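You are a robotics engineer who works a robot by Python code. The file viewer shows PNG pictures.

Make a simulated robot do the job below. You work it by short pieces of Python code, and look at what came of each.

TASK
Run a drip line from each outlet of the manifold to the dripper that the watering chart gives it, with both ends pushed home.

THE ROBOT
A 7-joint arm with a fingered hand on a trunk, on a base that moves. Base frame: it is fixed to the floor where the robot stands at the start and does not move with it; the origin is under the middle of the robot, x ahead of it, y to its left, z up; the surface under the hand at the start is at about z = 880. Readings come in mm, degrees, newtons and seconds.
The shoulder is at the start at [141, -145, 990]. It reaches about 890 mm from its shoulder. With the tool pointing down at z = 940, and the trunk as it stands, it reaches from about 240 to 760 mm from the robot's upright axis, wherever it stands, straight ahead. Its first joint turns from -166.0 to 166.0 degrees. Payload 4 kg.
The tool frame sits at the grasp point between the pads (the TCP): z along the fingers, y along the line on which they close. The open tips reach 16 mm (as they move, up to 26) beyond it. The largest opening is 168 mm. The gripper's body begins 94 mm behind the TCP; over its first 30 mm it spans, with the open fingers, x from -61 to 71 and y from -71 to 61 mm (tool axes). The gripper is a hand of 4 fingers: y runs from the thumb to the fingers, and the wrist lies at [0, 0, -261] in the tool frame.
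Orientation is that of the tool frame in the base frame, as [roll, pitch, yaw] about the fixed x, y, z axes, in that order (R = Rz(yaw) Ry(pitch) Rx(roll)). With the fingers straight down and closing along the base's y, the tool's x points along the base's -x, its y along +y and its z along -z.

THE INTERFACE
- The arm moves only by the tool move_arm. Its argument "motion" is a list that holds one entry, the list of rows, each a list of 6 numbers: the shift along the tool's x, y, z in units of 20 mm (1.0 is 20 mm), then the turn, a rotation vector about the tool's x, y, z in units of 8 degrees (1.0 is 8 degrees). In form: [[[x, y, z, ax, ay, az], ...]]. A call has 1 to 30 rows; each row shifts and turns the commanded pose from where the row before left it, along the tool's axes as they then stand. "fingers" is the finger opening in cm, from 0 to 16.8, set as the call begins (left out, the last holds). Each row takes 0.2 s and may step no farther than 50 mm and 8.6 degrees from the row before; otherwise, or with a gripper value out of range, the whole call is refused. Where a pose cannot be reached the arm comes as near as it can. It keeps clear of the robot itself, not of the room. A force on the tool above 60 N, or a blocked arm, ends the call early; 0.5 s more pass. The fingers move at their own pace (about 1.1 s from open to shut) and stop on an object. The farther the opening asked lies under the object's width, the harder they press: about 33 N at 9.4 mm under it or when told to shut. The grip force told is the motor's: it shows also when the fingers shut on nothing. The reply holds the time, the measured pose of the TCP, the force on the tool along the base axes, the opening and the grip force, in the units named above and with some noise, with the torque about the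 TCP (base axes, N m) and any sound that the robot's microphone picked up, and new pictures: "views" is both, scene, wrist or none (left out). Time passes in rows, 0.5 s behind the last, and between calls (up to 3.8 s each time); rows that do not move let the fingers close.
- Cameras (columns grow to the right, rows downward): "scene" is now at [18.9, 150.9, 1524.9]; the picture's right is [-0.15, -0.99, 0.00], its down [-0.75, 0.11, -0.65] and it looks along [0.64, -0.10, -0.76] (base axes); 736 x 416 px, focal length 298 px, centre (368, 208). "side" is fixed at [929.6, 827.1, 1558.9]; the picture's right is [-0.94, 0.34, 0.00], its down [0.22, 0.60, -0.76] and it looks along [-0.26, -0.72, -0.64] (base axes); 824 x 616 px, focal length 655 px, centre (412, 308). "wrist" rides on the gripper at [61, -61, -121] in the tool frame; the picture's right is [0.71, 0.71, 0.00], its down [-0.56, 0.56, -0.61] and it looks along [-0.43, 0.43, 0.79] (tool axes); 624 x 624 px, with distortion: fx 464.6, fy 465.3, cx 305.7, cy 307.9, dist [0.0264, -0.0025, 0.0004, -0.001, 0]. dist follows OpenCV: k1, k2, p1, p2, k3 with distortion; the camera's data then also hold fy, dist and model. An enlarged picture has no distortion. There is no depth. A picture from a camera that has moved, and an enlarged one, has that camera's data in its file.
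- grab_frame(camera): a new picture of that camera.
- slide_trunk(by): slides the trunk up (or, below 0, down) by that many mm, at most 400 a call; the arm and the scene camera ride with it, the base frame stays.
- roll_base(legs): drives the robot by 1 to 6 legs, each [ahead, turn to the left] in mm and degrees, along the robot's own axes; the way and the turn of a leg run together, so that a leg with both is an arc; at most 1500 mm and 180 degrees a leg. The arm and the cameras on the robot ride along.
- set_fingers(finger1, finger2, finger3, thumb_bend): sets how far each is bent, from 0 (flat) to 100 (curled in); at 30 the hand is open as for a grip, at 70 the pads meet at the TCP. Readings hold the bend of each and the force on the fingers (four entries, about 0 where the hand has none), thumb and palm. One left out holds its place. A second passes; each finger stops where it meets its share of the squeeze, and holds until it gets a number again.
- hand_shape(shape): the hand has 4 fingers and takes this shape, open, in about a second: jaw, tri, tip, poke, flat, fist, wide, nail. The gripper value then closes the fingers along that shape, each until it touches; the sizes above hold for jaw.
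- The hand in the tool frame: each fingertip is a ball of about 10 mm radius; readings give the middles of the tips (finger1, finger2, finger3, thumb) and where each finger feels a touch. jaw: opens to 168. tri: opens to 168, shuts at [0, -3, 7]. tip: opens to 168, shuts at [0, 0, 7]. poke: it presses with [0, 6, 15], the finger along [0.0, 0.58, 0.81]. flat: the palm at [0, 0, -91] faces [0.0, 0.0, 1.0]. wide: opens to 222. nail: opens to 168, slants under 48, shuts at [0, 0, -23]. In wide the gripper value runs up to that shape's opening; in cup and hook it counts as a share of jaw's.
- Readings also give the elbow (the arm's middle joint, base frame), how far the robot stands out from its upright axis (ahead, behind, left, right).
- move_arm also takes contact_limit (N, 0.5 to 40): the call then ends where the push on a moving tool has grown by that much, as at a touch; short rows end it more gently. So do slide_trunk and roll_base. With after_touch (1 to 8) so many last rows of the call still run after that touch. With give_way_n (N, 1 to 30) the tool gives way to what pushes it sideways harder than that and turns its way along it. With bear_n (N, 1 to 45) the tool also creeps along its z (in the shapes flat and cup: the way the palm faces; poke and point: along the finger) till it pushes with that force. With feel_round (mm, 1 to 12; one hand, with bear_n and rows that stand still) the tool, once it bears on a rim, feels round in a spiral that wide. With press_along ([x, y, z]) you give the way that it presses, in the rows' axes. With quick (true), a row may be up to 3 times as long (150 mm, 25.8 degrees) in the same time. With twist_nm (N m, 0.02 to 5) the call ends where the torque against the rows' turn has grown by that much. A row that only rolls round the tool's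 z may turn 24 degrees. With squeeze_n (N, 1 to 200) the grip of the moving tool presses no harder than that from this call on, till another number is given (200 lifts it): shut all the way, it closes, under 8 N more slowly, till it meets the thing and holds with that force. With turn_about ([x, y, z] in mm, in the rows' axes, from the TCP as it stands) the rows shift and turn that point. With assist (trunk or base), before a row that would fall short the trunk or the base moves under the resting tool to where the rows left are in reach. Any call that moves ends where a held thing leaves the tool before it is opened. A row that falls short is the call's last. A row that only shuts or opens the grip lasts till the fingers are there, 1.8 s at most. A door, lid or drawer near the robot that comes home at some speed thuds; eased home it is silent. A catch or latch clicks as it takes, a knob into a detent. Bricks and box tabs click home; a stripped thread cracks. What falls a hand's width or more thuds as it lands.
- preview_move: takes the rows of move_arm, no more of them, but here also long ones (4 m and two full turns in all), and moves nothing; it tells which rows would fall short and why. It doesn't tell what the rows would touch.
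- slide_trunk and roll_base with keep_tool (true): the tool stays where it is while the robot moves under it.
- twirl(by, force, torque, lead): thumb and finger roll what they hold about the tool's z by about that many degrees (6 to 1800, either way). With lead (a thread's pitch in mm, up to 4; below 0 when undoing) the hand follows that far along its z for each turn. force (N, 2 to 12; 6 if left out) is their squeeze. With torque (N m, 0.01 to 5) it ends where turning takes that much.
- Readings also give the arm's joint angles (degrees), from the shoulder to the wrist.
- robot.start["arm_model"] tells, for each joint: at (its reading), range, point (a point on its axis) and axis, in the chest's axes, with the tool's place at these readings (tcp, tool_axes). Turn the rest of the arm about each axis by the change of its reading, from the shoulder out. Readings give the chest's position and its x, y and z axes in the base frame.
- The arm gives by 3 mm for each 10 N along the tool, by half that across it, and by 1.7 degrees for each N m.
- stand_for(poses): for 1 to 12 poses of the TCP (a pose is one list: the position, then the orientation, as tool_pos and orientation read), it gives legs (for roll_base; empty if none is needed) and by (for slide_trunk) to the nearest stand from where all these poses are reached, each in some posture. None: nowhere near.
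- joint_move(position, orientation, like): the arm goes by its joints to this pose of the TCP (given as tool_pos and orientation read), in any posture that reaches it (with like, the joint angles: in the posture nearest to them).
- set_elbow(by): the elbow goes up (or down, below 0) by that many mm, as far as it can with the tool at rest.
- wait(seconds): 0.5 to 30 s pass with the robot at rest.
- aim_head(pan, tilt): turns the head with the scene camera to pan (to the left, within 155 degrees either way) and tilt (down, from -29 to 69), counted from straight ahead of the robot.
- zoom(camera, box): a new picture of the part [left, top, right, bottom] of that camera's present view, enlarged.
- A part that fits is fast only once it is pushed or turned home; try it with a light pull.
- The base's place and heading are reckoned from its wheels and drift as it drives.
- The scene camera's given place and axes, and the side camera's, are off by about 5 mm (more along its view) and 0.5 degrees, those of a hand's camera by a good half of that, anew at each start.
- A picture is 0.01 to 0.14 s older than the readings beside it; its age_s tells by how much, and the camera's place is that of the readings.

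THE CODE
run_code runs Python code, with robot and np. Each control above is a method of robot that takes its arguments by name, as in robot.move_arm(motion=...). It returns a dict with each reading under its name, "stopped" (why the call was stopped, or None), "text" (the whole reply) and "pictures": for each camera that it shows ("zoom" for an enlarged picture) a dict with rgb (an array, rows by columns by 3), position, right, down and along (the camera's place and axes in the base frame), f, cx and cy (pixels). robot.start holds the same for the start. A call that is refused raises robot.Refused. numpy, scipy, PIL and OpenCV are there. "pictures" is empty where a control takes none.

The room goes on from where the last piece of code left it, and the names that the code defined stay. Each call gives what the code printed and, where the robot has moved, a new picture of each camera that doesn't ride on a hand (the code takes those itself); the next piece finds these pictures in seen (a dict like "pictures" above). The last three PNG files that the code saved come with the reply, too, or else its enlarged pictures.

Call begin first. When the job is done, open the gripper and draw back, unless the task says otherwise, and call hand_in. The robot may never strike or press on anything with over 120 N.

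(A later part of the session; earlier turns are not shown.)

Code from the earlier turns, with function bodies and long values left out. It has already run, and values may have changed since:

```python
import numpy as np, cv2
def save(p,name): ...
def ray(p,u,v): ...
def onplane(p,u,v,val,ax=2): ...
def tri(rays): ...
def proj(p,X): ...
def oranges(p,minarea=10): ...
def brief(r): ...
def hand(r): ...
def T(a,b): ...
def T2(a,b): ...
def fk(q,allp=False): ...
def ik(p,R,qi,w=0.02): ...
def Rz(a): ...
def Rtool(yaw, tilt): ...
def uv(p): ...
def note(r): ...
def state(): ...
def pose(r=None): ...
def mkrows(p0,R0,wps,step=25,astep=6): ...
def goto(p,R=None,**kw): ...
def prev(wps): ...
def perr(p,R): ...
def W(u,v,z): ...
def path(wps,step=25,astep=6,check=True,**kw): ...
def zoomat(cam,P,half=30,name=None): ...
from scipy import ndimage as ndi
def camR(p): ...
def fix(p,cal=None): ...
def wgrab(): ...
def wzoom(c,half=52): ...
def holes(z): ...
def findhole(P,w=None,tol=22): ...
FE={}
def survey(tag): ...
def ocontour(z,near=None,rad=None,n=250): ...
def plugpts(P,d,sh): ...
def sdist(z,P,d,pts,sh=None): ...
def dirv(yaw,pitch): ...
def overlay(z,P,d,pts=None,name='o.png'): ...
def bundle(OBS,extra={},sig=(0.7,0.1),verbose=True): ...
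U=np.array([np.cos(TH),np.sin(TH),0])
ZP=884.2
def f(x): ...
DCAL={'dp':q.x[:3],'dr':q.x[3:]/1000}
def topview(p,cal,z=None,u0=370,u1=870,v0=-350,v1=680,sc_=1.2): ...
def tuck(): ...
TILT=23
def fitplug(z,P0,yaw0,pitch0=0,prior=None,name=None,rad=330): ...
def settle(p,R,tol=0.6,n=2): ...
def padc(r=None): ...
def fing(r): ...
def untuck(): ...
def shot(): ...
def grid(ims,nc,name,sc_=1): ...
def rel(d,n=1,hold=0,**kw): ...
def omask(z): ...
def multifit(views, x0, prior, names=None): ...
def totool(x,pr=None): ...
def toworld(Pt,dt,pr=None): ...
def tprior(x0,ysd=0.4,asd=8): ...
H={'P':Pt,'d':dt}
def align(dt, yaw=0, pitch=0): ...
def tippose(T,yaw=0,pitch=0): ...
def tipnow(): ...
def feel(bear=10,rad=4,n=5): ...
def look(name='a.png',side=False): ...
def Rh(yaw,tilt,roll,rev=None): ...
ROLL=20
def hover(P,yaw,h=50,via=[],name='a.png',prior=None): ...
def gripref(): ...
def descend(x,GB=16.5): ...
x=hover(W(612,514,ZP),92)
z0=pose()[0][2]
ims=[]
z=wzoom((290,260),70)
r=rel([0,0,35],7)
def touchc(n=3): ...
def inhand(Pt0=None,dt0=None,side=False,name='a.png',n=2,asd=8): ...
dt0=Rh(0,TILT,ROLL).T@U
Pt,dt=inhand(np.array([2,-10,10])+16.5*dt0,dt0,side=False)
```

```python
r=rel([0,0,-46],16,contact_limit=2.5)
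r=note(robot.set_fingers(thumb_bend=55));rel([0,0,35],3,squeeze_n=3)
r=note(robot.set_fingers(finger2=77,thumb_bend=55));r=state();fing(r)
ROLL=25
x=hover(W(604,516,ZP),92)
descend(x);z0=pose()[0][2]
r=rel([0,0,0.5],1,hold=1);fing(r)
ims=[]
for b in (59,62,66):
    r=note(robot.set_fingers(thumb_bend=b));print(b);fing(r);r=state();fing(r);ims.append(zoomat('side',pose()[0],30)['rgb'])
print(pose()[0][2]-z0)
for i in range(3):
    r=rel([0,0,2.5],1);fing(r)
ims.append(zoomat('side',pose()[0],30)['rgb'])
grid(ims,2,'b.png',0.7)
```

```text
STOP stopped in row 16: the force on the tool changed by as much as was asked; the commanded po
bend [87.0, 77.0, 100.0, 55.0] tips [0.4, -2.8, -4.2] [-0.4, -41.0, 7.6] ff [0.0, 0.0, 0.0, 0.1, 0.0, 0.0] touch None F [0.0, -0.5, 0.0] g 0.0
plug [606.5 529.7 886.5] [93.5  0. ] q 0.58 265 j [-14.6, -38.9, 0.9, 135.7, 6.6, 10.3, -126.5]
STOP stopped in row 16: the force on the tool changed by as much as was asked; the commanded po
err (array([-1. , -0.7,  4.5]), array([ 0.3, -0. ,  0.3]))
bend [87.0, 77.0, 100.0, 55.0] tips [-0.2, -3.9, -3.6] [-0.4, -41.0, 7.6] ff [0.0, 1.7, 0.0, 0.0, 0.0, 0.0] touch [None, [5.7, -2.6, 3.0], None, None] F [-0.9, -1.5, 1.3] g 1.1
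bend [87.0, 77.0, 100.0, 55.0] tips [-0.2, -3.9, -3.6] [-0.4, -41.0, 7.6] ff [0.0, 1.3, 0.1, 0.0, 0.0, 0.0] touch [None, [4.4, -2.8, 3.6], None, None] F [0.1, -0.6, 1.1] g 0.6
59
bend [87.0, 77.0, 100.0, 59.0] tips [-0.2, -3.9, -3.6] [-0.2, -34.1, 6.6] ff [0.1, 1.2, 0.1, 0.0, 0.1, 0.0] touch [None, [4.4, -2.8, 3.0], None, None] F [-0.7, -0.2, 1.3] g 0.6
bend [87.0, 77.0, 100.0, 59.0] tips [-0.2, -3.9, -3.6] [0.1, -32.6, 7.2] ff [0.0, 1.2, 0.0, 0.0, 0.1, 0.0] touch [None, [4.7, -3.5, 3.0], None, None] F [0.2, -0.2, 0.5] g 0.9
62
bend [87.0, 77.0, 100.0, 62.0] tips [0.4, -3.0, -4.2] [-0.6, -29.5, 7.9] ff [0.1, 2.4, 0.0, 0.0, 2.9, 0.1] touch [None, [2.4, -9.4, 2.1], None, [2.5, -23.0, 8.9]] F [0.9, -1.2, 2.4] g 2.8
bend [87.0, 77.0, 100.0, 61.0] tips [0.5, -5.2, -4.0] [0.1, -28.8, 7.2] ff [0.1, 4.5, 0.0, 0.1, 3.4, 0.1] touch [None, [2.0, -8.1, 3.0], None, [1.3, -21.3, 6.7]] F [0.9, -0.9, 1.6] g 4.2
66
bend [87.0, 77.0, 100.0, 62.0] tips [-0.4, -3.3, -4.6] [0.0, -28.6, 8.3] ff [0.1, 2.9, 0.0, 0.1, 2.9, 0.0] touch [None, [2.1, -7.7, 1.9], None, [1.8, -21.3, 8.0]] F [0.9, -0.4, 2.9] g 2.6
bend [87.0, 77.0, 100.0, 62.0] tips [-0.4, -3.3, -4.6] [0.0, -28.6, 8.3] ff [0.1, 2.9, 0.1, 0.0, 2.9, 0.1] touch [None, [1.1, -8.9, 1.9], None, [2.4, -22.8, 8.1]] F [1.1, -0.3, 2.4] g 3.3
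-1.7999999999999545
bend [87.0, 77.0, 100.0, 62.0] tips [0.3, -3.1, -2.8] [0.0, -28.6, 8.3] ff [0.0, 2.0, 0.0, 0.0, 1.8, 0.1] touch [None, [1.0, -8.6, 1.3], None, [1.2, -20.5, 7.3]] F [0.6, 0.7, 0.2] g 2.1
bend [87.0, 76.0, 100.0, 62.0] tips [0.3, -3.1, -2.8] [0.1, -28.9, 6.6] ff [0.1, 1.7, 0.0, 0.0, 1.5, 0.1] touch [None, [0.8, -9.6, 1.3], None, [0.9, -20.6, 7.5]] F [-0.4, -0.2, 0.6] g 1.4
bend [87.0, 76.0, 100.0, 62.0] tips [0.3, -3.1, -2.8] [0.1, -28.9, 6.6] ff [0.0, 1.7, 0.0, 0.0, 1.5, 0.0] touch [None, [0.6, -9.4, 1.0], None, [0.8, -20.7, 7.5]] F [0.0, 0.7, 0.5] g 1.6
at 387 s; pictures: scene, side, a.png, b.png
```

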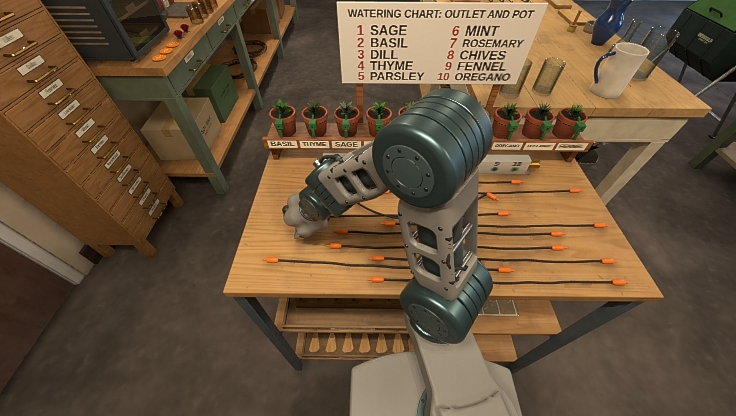

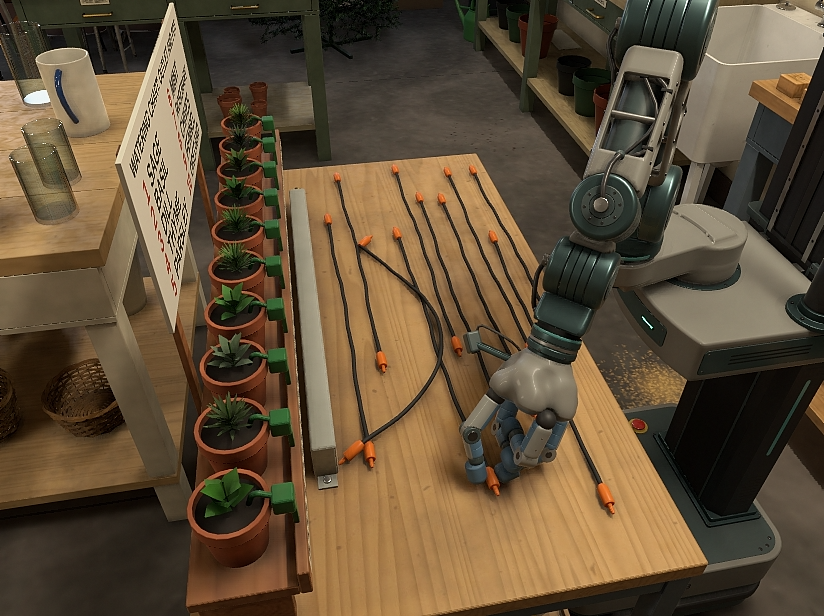

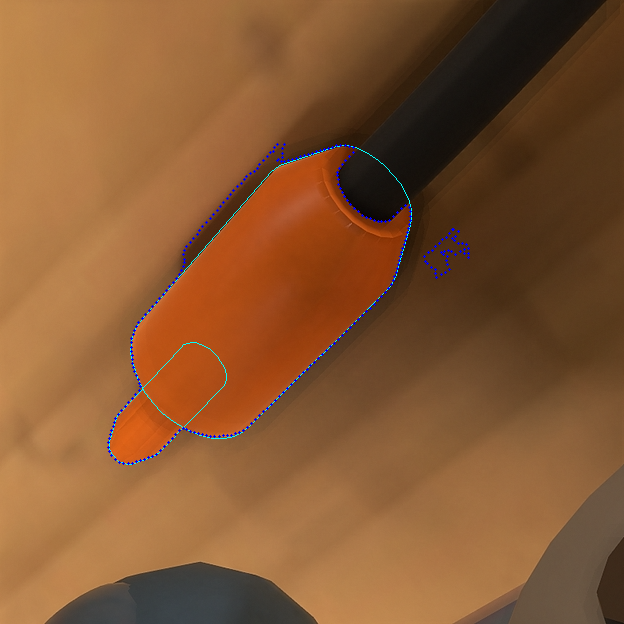

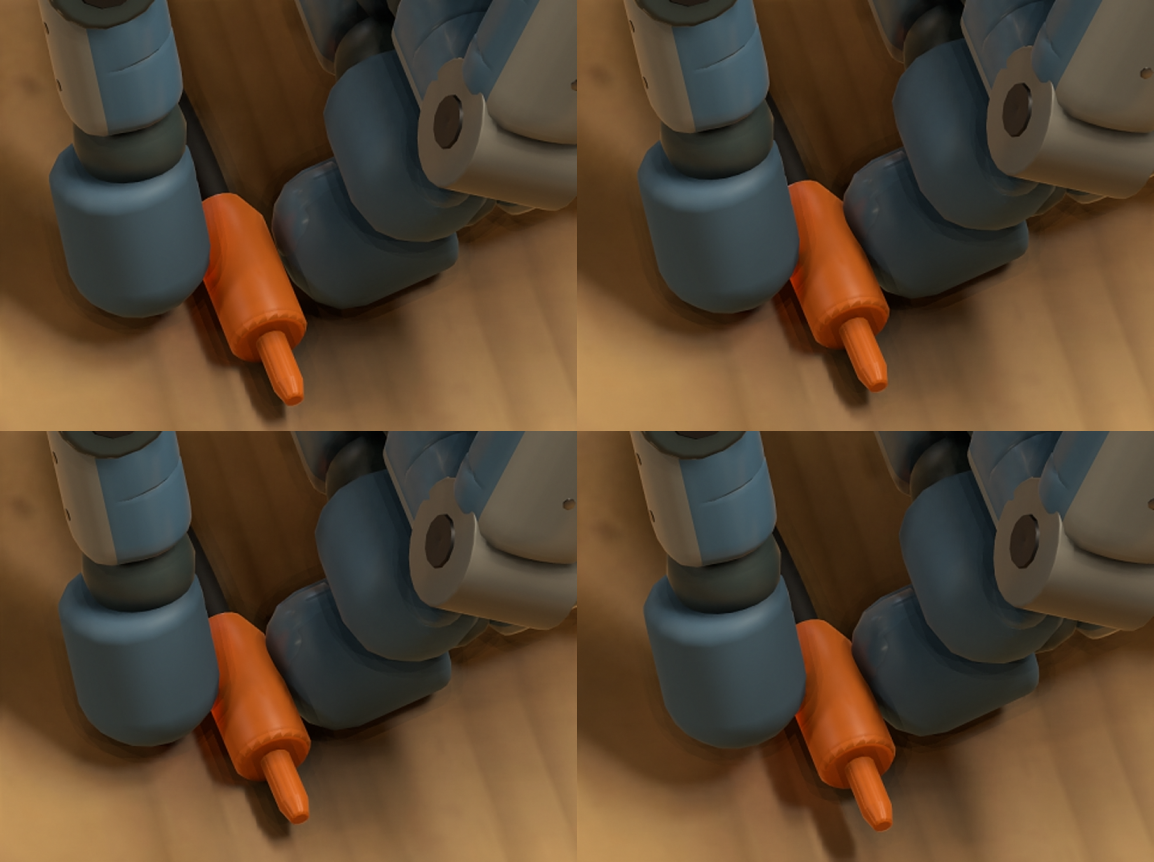

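```python
r=rel([0,0,15],5);fing(r)
ims=[]
for sq in (6,10,15):
    r=rel([0,0,0],2,squeeze_n=sq);fing(r)
    r=note(robot.set_fingers(thumb_bend=68));r=state();print(sq);fing(r);r=state();fing(r);ims.append(zoomat('side',pose()[0],30)['rgb'])
    t=r.get('touch')
    if not t or np.linalg.norm(np.subtract(t[1],t[3]))<11: break
grid(ims,2,'b.png',0.7)
```

```text
bend [87.0, 76.0, 100.0, 62.0] tips [0.3, -3.1, -2.8] [0.1, -28.9, 6.6] ff [0.0, 1.7, 0.0, 0.0, 1.5, 0.0] touch [None, [0.7, -8.7, 1.6], None, [0.6, -21.0, 7.2]] F [0.3, -0.5, -0.5] g 1.2
bend [87.0, 76.0, 100.0, 62.0] tips [0.3, -3.1, -2.8] [0.1, -28.9, 6.6] ff [0.1, 1.7, 0.0, 0.0, 1.6, 0.0] touch [None, [1.2, -9.0, 0.9], None, [-0.1, -21.6, 7.2]] F [0.7, -0.5, -1.3] g 1.5
6
bend [87.0, 76.0, 100.0, 64.0] tips [0.6, -2.1, -2.4] [-0.3, -27.6, 9.2] ff [0.0, 1.3, 0.0, 0.0, 1.3, 0.1] touch [None, [1.8, -8.6, 2.8], None, [1.0, -19.6, 7.2]] F [-0.7, -0.4, 0.5] g 1.8
bend [87.0, 76.0, 100.0, 64.0] tips [0.6, -2.1, -2.4] [-0.3, -27.6, 9.2] ff [0.0, 1.2, 0.1, 0.0, 1.3, 0.0] touch [None, [0.8, -9.1, 2.9], None, [0.3, -20.9, 7.8]] F [0.3, -0.8, -0.6] g 0.9
bend [87.0, 76.0, 100.0, 64.0] tips [0.6, -2.1, -2.4] [0.3, -27.1, 9.9] ff [0.0, 1.2, 0.0, 0.1, 1.3, 0.0] touch [None, [1.4, -8.1, 4.6], None, [0.8, -18.8, 9.7]] F [0.5, -0.5, 0.3] g 1.3
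10
bend [87.0, 75.0, 100.0, 68.0] tips [0.1, -1.4, -1.2] [-0.5, -14.4, 7.4] ff [0.0, 0.0, 0.0, 0.2, 0.1, 0.0] touch None F [-0.1, -0.7, 0.7] g 0.0
bend [87.0, 75.0, 100.0, 68.0] tips [0.1, -1.4, -1.2] [-0.5, -14.4, 7.4] ff [0.0, 0.0, 0.0, 0.0, 0.1, 0.0] touch None F [-0.6, -0.3, -0.4] g 0.1
at 394 s; pictures: scene, side, b.png
```

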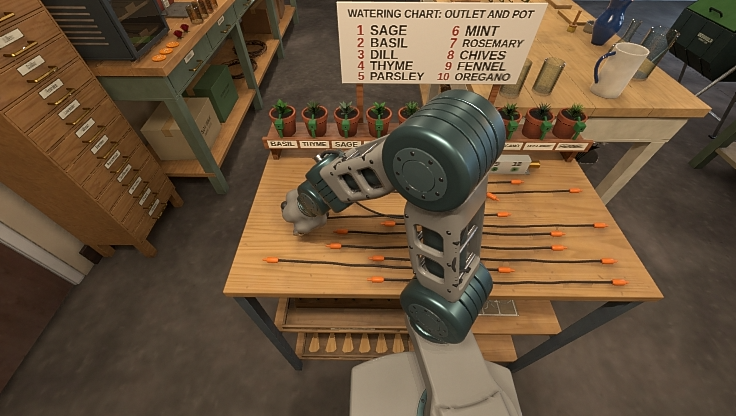

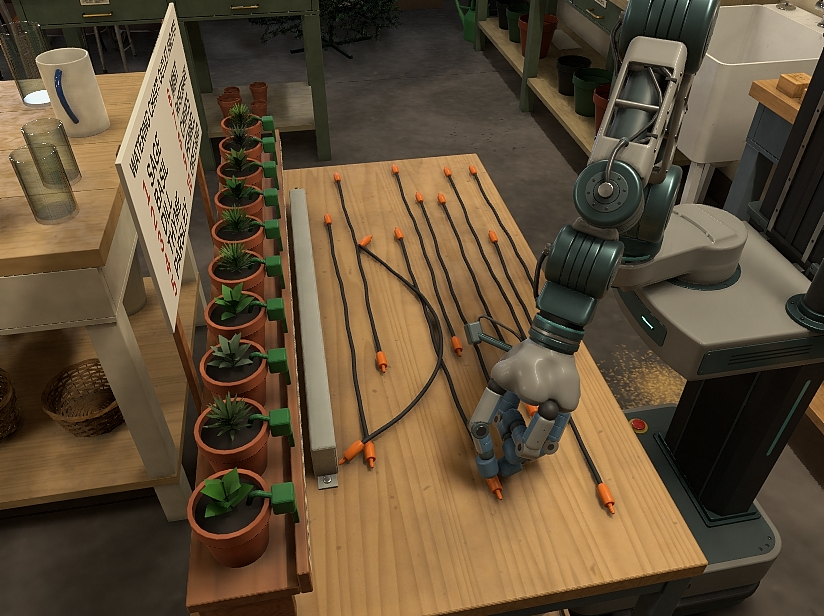

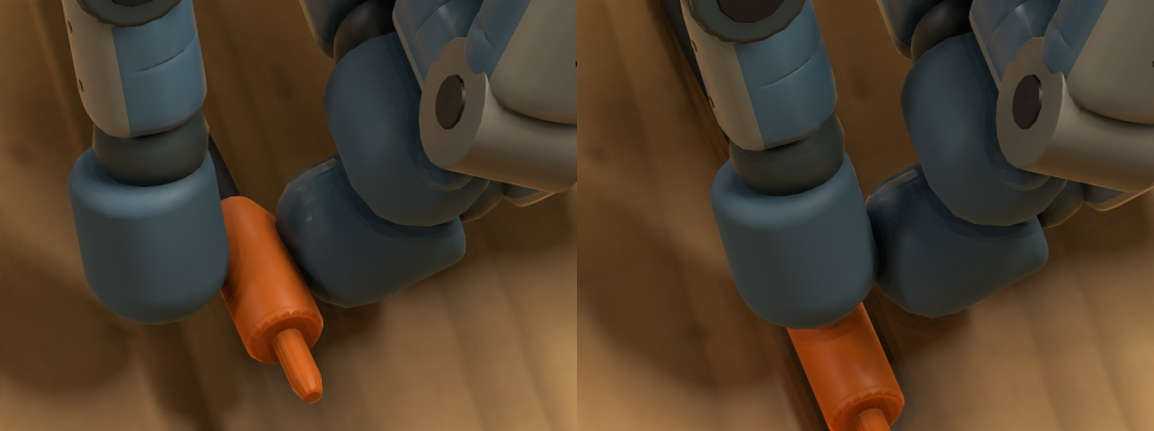

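```python
def prep(f2=77,th=55):
    rel([0,0,0],1,squeeze_n=200)
    note(robot.set_fingers(thumb_bend=th));note(robot.set_fingers(finger2=f2));rel([0,0,0],1,squeeze_n=3);return state()
def tdist(r):
    t=r.get('touch')
    return round(float(np.linalg.norm(np.subtract(t[1],t[3]))),1) if t and t[1] and t[3] else None
def fing(r): print('b',r['bend'][1],r['bend'][3],'tips',r['fingertips'][1][1:],r['fingertips'][3][1:],'ff',r['finger forces'][1],r['finger forces'][4],'touch',(r.get('touch') or [None]*4)[1::2],tdist(r),'F',uv(np.array(r['contact_force'])))
note(robot.set_fingers(thumb_bend=55));rel([0,0,20],3);fing(prep())
x=hover(W(598,520,ZP),93)
descend(x);z0=pose()[0][2]
ims=[]
for b in (60,65):
    r=note(robot.set_fingers(thumb_bend=b));print(b);fing(r)
r=state();fing(r)
for i in range(2):
    r=rel([0,0,4],2);fing(r)
ims.append(zoomat('side',pose()[0],30)['rgb'])
for sq in (6,10):
    r=rel([0,0,0],1,squeeze_n=sq)
    r=note(robot.set_fingers(thumb_bend=68));print(sq);fing(r);r=state();fing(r);r=state();fing(r);ims.append(zoomat('side',pose()[0],30)['rgb'])
    if not tdist(r) or tdist(r)<11: break
grid(ims,2,'b.png',0.7)
```

```text
b 77.0 55.0 tips [-3.0, -3.2] [-40.7, 5.5] ff 0.0 0.0 touch [None, None] None F [0.  0.3 0.8]
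plug [600.9 530.4 887.3] [95.1  6.7] q 0.34 255 j [-14.5, -39.7, 0.7, 135.6, 6.2, 10.8, -126.8]
STOP stopped in row 13: the force on the tool changed by as much as was asked; the commanded po
err (array([ 0.2, -0.2,  3.2]), array([-0.1,  0.1,  0.1]))
b 77.0 55.0 tips [-4.5, -4.8] [-40.7, 5.5] ff 0.7 0.0 touch [[3.8, -1.7, -0.7], None] None F [-0.4  0.3  0.7]
60
b 77.0 59.0 tips [-4.5, -4.8] [-33.9, 7.2] ff 0.7 0.1 touch [[4.0, -1.7, -0.4], None] None F [-0.1 -0.3  1.1]
65
b 77.0 60.0 tips [-2.5, -4.5] [-32.5, 7.1] ff 0.6 0.5 touch [[3.6, -2.9, 0.3], [1.7, -23.6, 7.1]] 21.9 F [1.2 0.7 0.8]
b 77.0 61.0 tips [-2.5, -4.5] [-31.1, 8.1] ff 0.7 0.7 touch [[2.5, -3.6, -1.3], [1.4, -22.6, 7.6]] 21.0 F [0.4 0.5 1.7]
b 77.0 61.0 tips [-2.5, -4.5] [-29.8, 7.4] ff 0.0 0.0 touch [None, None] None F [-0.1 -0.2 -0.6]
b 77.0 61.0 tips [-2.5, -4.5] [-29.8, 7.4] ff 0.0 0.1 touch [None, None] None F [ 0.  -0.1 -0.4]
6
b 77.0 64.0 tips [-2.5, -4.5] [-25.3, 8.8] ff 0.1 0.8 touch [None, [2.2, -17.0, 10.5]] None F [ 1.  -0.2  0.5]
b 77.0 65.0 tips [-2.5, -4.5] [-25.3, 8.8] ff 0.6 1.8 touch [[5.1, -5.5, 5.0], [2.1, -16.6, 9.6]] 12.4 F [0.9 0.6 1.9]
b 77.0 66.0 tips [-2.5, -4.5] [-22.5, 9.8] ff 1.9 3.9 touch [[4.4, -4.9, 7.2], [1.4, -15.7, 11.9]] 12.2 F [ 1.4 -0.8  2.4]
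10
b 75.0 67.0 tips [1.2, -0.9] [-17.7, 8.6] ff 5.4 9.8 touch [[4.4, 0.0, 10.5], [2.1, -13.1, 10.5]] 13.3 F [ 0.  -1.8  6.6]
b 75.0 67.0 tips [1.2, -0.9] [-17.7, 8.6] ff 5.6 9.7 touch [[4.1, 0.0, 10.2], [0.7, -12.5, 11.3]] 13.0 F [ 0.4 -1.2  6.5]
b 75.0 67.0 tips [1.2, -0.9] [-17.7, 8.6] ff 5.5 9.5 touch [[4.5, 0.3, 10.3], [2.2, -12.8, 10.9]] 13.3 F [ 2.  -1.4  6.7]
at 414 s; pictures: scene, side, a.png, b.png
```

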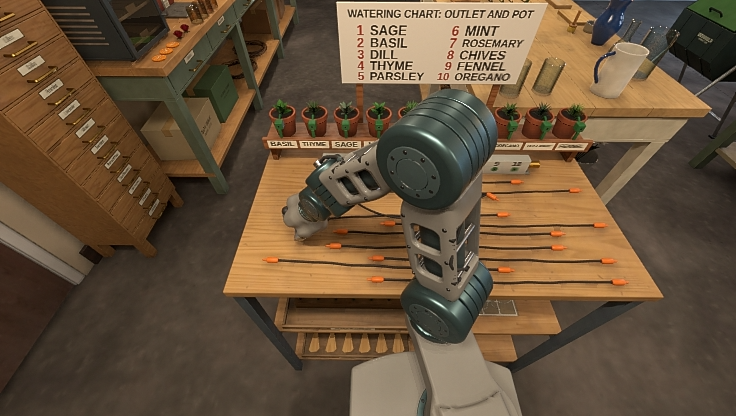

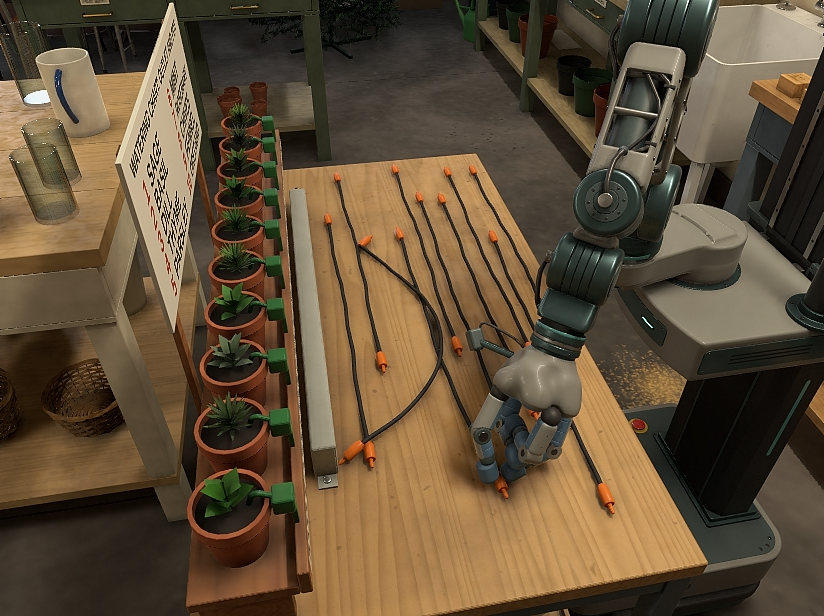

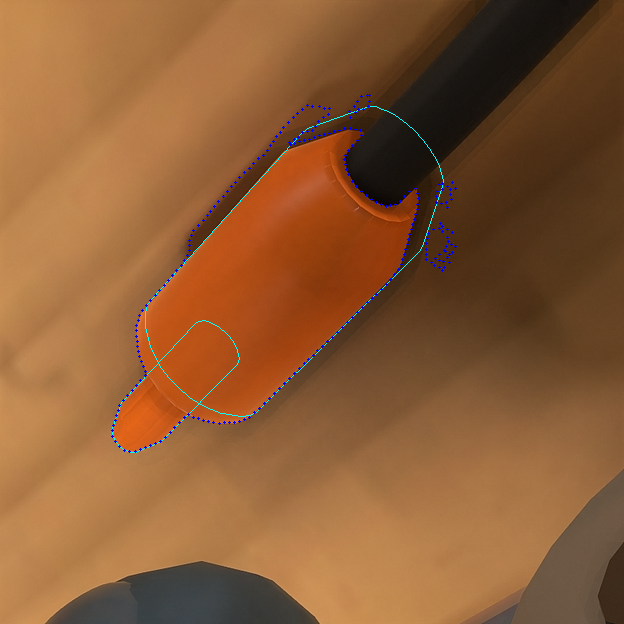

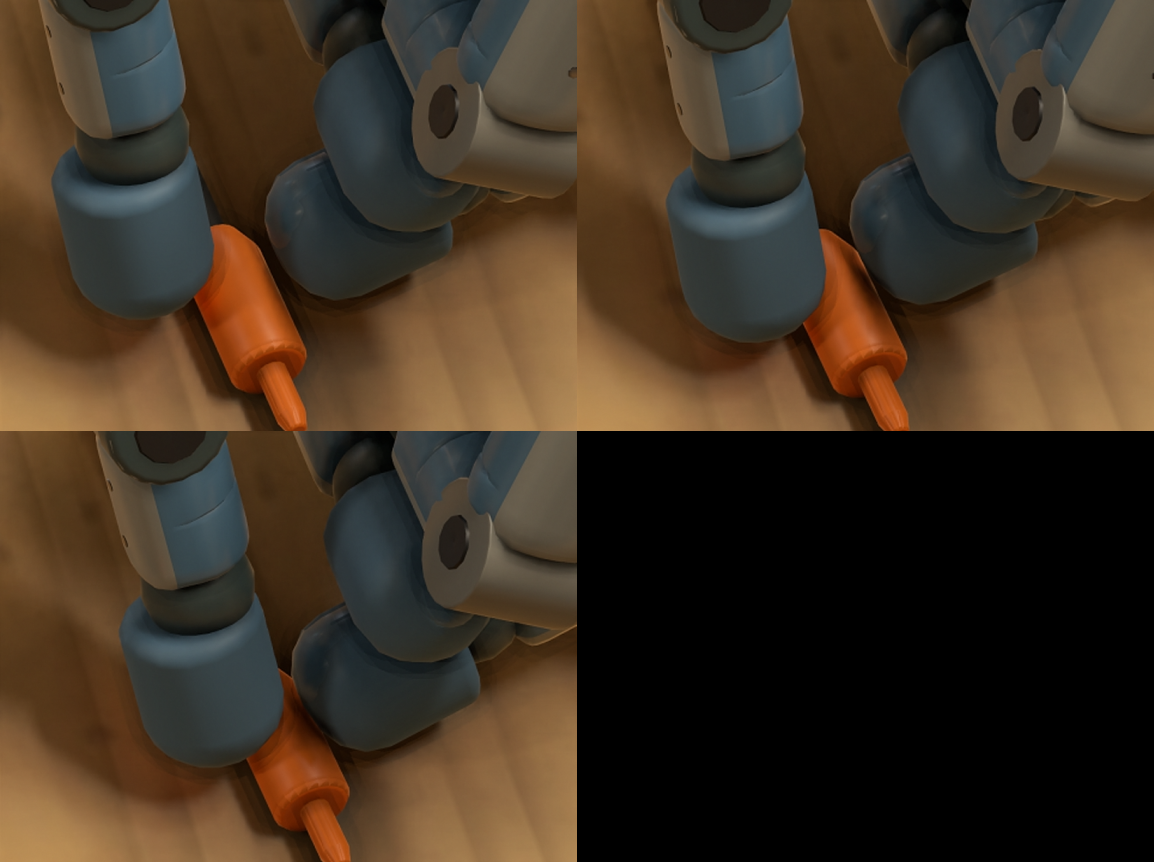

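```python
def omask(z):
    a=cv2.GaussianBlur(z['rgb'],(0,0),1.0).astype(float)+1
    R_,g,b=a[...,0],a[...,1]/a[...,0],a[...,2]/a[...,0]
    thr=np.interp(R_,[60,110,170],[0.40,0.47,0.60])
    m=(g<thr)&(b<0.42)&(R_>50)&(g+b<1.5*thr)
    return ndi.binary_fill_holes(ndi.binary_opening(m,iterations=2))
note(robot.set_fingers(thumb_bend=55));rel([0,0,35],3);fing(prep())
x=hover(W(595,522,ZP),93)
descend(x);z0=pose()[0][2]
ims=[]
r=note(robot.set_fingers(thumb_bend=60));fing(r)
r=note(robot.set_fingers(thumb_bend=66));fing(r)
for i in range(8):
    r=state();fing(r)
    if r['finger forces'][4]>2.3 and r['finger forces'][1]>1.8: break
for i in range(2):
    r=rel([0,0,4],2);fing(r)
r=state();fing(r);r=state();fing(r)
ims.append(zoomat('side',pose()[0],30)['rgb'])
grid(ims,2,'b.png',0.7)
```

```text
b 76.0 55.0 tips [-2.8, -2.9] [-40.9, 7.2] ff 0.1 0.1 touch [None, None] None F [-0.5 -0.2 -0.6]
plug [596.7 532.8 884.3] [96.6  0.6] q 0.87 287 j [-14.7, -40.6, -0.2, 136.4, 7.0, 10.3, -125.9]
STOP stopped in row 13: the force on the tool changed by as much as was asked; the commanded po
err (array([0.9, 2.8, 4.5]), array([-0.4,  0.1,  0.1]))
b 77.0 55.0 tips [-5.0, -4.1] [-40.9, 7.2] ff 1.3 0.0 touch [[4.8, -1.3, -0.6], None] None F [ 0.9 -0.3  1.4]
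b 77.0 59.0 tips [-5.0, -4.1] [-33.2, 7.4] ff 0.9 0.0 touch [[3.5, -1.4, -0.7], None] None F [-0.6 -0.4  1. ]
b 77.0 61.0 tips [-5.0, -4.1] [-30.6, 8.2] ff 0.7 0.8 touch [[2.6, -4.4, -1.4], [3.1, -26.4, 11.4]] 25.5 F [0.7 0.3 1.5]
b 77.0 61.0 tips [-2.8, -4.3] [-30.6, 8.2] ff 0.5 1.4 touch [[2.0, -4.6, -3.1], [4.2, -28.9, 14.2]] 29.9 F [ 0.5 -0.9  1.8]
b 77.0 61.0 tips [-2.8, -4.3] [-30.6, 8.2] ff 0.5 1.4 touch [[2.8, -4.7, -1.8], [3.8, -28.7, 13.6]] 28.5 F [ 0.5 -1.2  0.9]
b 77.0 61.0 tips [-2.8, -4.3] [-30.6, 8.2] ff 0.5 1.4 touch [[1.1, -5.2, -2.2], [4.2, -28.2, 14.2]] 28.4 F [ 0.4 -1.   0.9]
b 77.0 61.0 tips [-2.8, -4.3] [-30.6, 8.2] ff 0.5 1.4 touch [[1.9, -6.2, -1.9], [4.4, -29.0, 15.0]] 28.5 F [ 0.2 -0.7  1.3]
b 77.0 61.0 tips [-2.8, -4.3] [-30.6, 8.2] ff 0.5 1.4 touch [[1.8, -4.2, -1.5], [3.6, -28.9, 14.8]] 29.6 F [0.4 0.4 0.6]
b 77.0 61.0 tips [-2.8, -4.3] [-30.6, 8.2] ff 0.5 1.4 touch [[2.4, -4.6, -1.2], [4.2, -28.5, 14.2]] 28.5 F [ 0.8 -0.1  1.3]
b 77.0 61.0 tips [-2.8, -4.3] [-30.6, 8.2] ff 0.5 1.4 touch [[1.6, -5.2, -2.1], [4.2, -28.4, 16.0]] 29.5 F [ 0.3 -0.8  1.4]
b 77.0 61.0 tips [-2.8, -4.3] [-30.6, 8.2] ff 0.5 1.4 touch [[2.3, -5.3, -2.8], [4.4, -29.2, 15.2]] 30.0 F [ 0.6 -0.3  1.8]
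STOP stopped in row 2: the held thing left the tool; the commanded pose is now the measured one
b 77.0 62.0 tips [-2.8, -4.3] [-29.8, 8.5] ff 0.0 0.1 touch [None, None] None F [ 0.1 -0.1  0.9]
b 77.0 62.0 tips [-2.8, -4.3] [-29.8, 8.5] ff 0.1 0.1 touch [None, None] None F [ 0.4  0.5 -0.7]
b 77.0 62.0 tips [-2.8, -4.3] [-29.8, 8.5] ff 0.1 0.0 touch [None, None] None F [ 0.3 -0.   0.1]
b 77.0 62.0 tips [-2.8, -4.3] [-29.8, 8.5] ff 0.0 0.0 touch [None, None] None F [-0.2  0.2 -0.5]
at 435 s; pictures: scene, side, a.png, b.png
```

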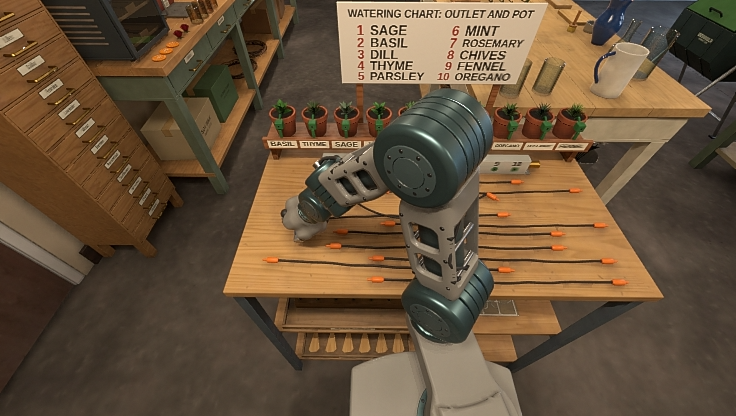

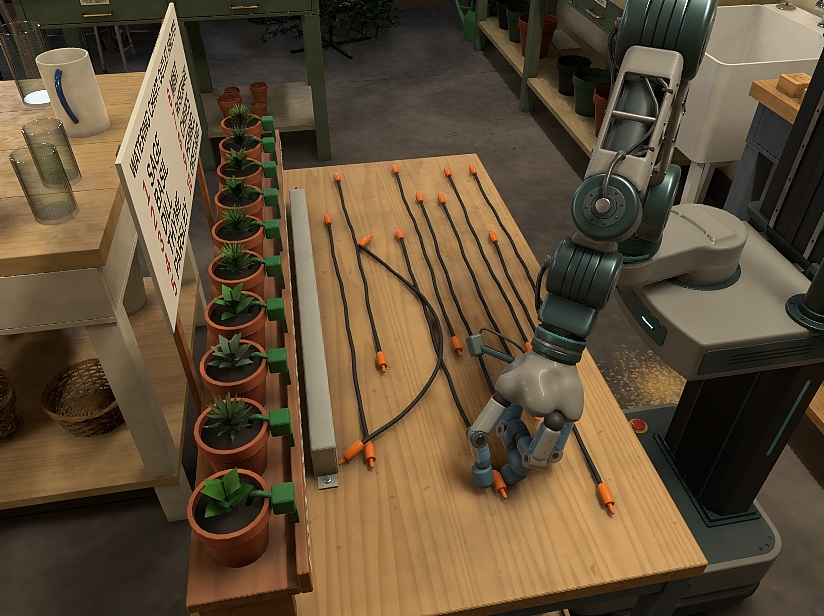

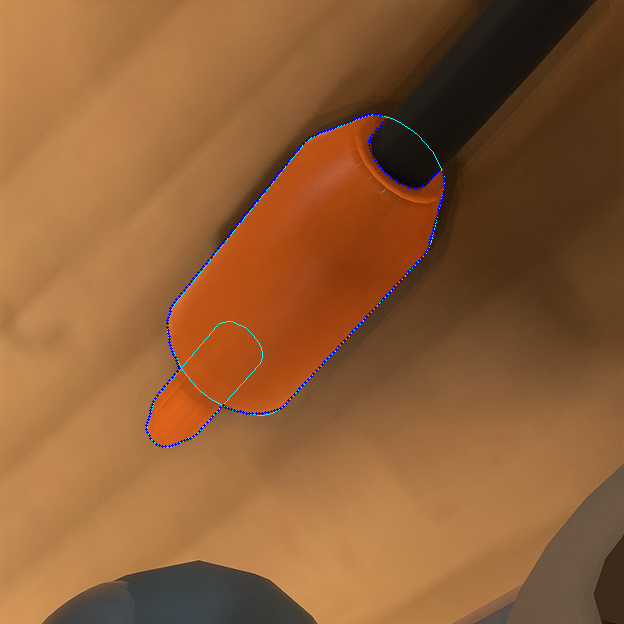

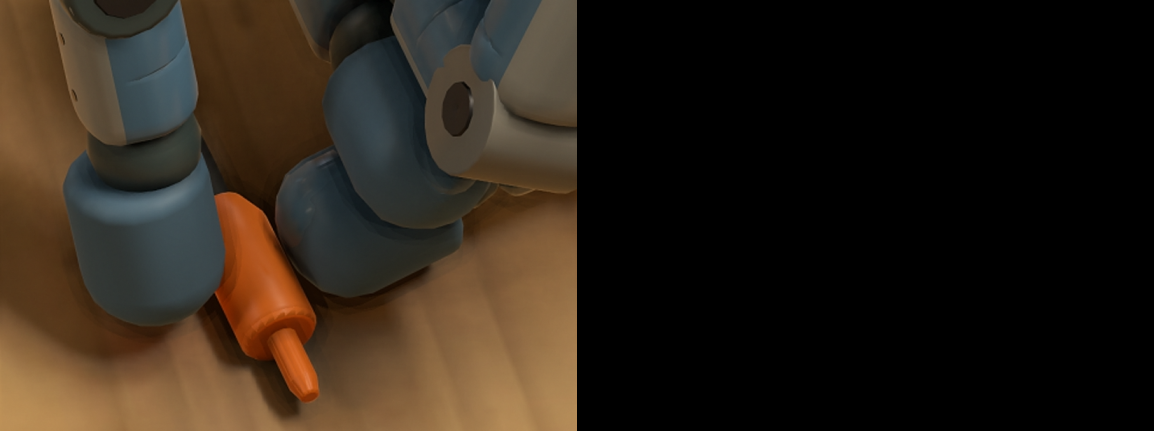

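```python
def prep(f2=77,th=55,sq=8):
    rel([0,0,0],1,squeeze_n=200)
    note(robot.set_fingers(thumb_bend=th));note(robot.set_fingers(finger2=f2));rel([0,0,0],1,squeeze_n=sq);return state()
note(robot.set_fingers(thumb_bend=55));rel([0,0,35],3);fing(prep(78,56))
ROLL=26
x=hover(W(595,522,ZP),96)
descend(x);z0=pose()[0][2]
r=rel([0,0,1],1);fing(r)
ims=[]
r=note(robot.set_fingers(thumb_bend=66));fing(r)
for i in range(4):
    r=state();fing(r)
    if r['finger forces'][4]>2.8 and r['finger forces'][1]>2.2: break
for i in range(2):
    r=rel([0,0,4],2);fing(r)
r=state();fing(r);r=state();fing(r)
ims.append(zoomat('side',pose()[0],30)['rgb'])
grid(ims,2,'b.png',0.7)
```

```text
b 77.0 55.0 tips [-4.3, -5.1] [-38.3, 5.4] ff 0.0 0.0 touch [None, None] None F [ 0.  -1.8 -1.4]
plug [596.3 532.6 883.6] [96.9  0.8] q 0.87 284 j [-13.2, -41.5, 0.1, 136.5, 5.6, 9.5, -128.5]
STOP stopped in row 12: the force on the tool changed by as much as was asked; the commanded po
err (array([-1.8,  2. ,  6.9]), array([-0.3,  0. ,  0.2]))
b 78.0 55.0 tips [-4.7, -4.8] [-38.3, 5.4] ff 1.6 0.0 touch [[4.7, 2.3, -2.3], None] None F [-1.1  0.4  0.6]
b 77.0 55.0 tips [-4.7, -4.8] [-38.3, 5.4] ff 0.0 0.0 touch [None, None] None F [ 0.7  0.  -0.7]
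b 77.0 62.0 tips [-4.7, -4.8] [-30.0, 8.9] ff 0.5 2.4 touch [[0.0, -6.6, -4.1], [3.3, -30.4, 17.6]] 32.4 F [1.  0.7 1.9]
b 77.0 64.0 tips [-4.1, -3.5] [-28.0, 9.0] ff 3.1 6.9 touch [[-1.0, -9.4, 1.8], [3.3, -26.1, 14.9]] 21.7 F [2.  0.  3.5]
b 76.0 64.0 tips [-2.9, -2.8] [-25.8, 9.2] ff 6.9 6.7 touch [[-1.9, -7.0, 2.9], [1.0, -18.7, 8.3]] 13.2 F [-1.1 -0.7  0.2]
b 76.0 64.0 tips [-2.2, -2.8] [-25.8, 9.2] ff 6.9 6.6 touch [[-1.2, -7.2, 3.2], [2.0, -20.1, 7.9]] 14.1 F [-0.4  0.6 -0.5]
b 76.0 64.0 tips [-2.2, -2.8] [-25.8, 9.2] ff 6.9 6.7 touch [[-0.8, -6.6, 3.0], [0.9, -18.9, 7.7]] 13.3 F [ 0.5  0.3 -0.6]
b 76.0 64.0 tips [-2.2, -2.8] [-25.8, 9.2] ff 6.7 6.6 touch [[-0.3, -6.4, 2.5], [1.5, -18.8, 8.1]] 13.7 F [ 1.1 -0.1 -0.4]
at 451 s; pictures: scene, side, a.png, b.png
```

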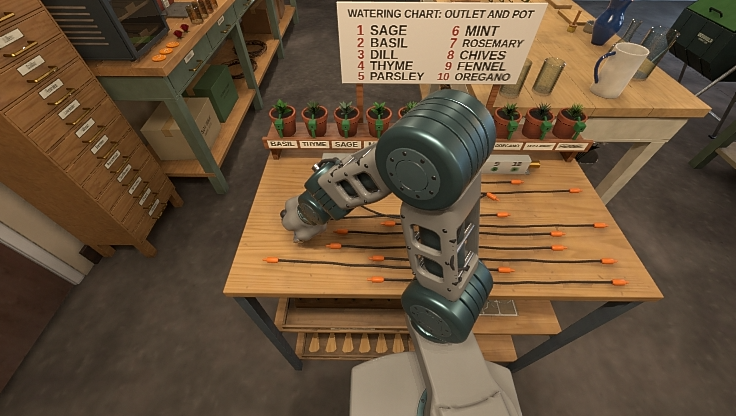

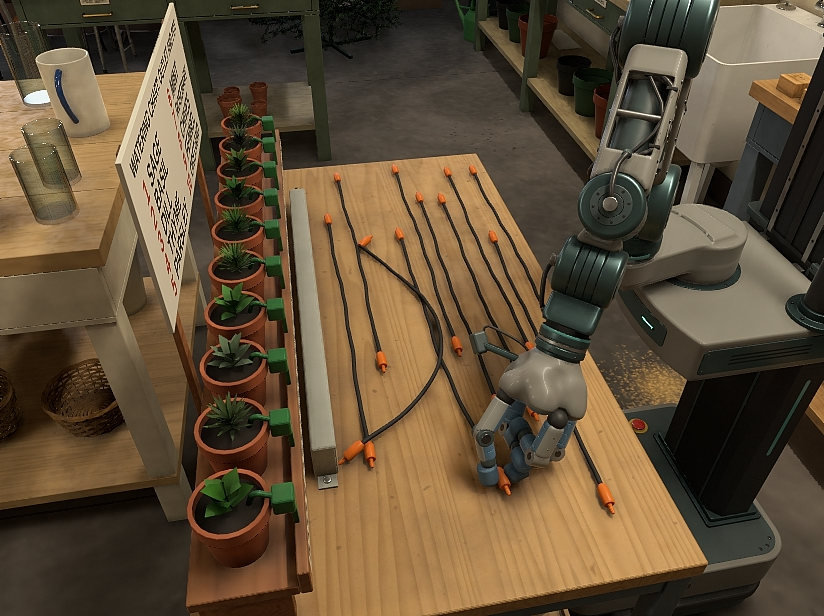

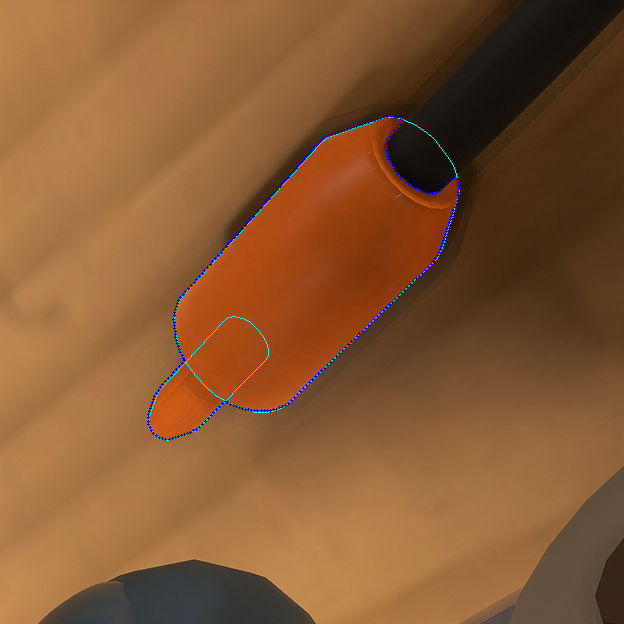

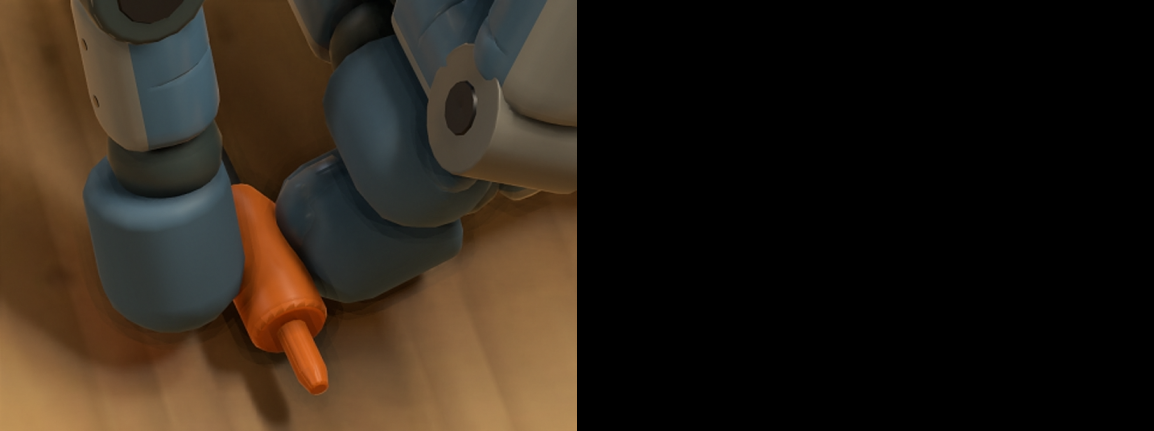

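```python
r=rel([0,0,40],8);fing(r)
dt0=Rh(0,TILT,ROLL).T@U
H['P'],H['d']=inhand(np.array([1,-12,8])+16.5*dt0,dt0,name=None)
M=FE['M2']
r=path([tippose(W(660,470,960),50),tippose(M+W(-60,0,45)),tippose(M+W(-22,0,0))],step=12,astep=4);fing(r)
H['P'],H['d']=inhand(name='a.png')
print(uv(tipnow()-M))
w=wgrab();save(w,'b.png');z=wzoom(proj(fix(w),M+W(-10,0,0)),70);save(z,'c.png')
for n in ('M1','M2','M3'):
    h=findhole(FE[n],w);print(n,h and (h['err'],h['dia']))
```

```text
b 76.0 64.0 tips [-2.2, -2.8] [-25.8, 9.2] ff 6.8 6.6 touch [[-0.8, -7.4, 2.9], [1.4, -18.5, 7.6]] 12.3 F [ 0.  -0.7  0. ]
inhand tip [-23.3  -8.3  19. ] d [-0.945, 0.123, 0.303] world yaw,pitch [95.8  3.6] sd [0.07, 0.39, 0.32, 0.1, 0.39] GB 14.9 G-c [1.9 1.3 5.4] n 306 q 0.62
b 76.0 64.0 tips [-2.2, -2.8] [-25.4, 9.4] ff 6.8 6.5 touch [[-1.4, -7.1, 2.9], [-0.1, -17.8, 8.5]] 12.1 F [0.6 0.6 0. ]
inhand tip [-25.4  -5.1  21.5] d [-0.966, 0.104, 0.238] world yaw,pitch [-1.3  3.8] sd [0.71, 0.13, 0.65, 0.33, 0.78] GB 16.4 G-c [2.7 4.7 9.1] n 264 q 0.25
[-18.7   2.4  -1.5]
M1 None
M2 None
M3 None
at 462 s; pictures: scene, side, a.png, b.png, c.png
```

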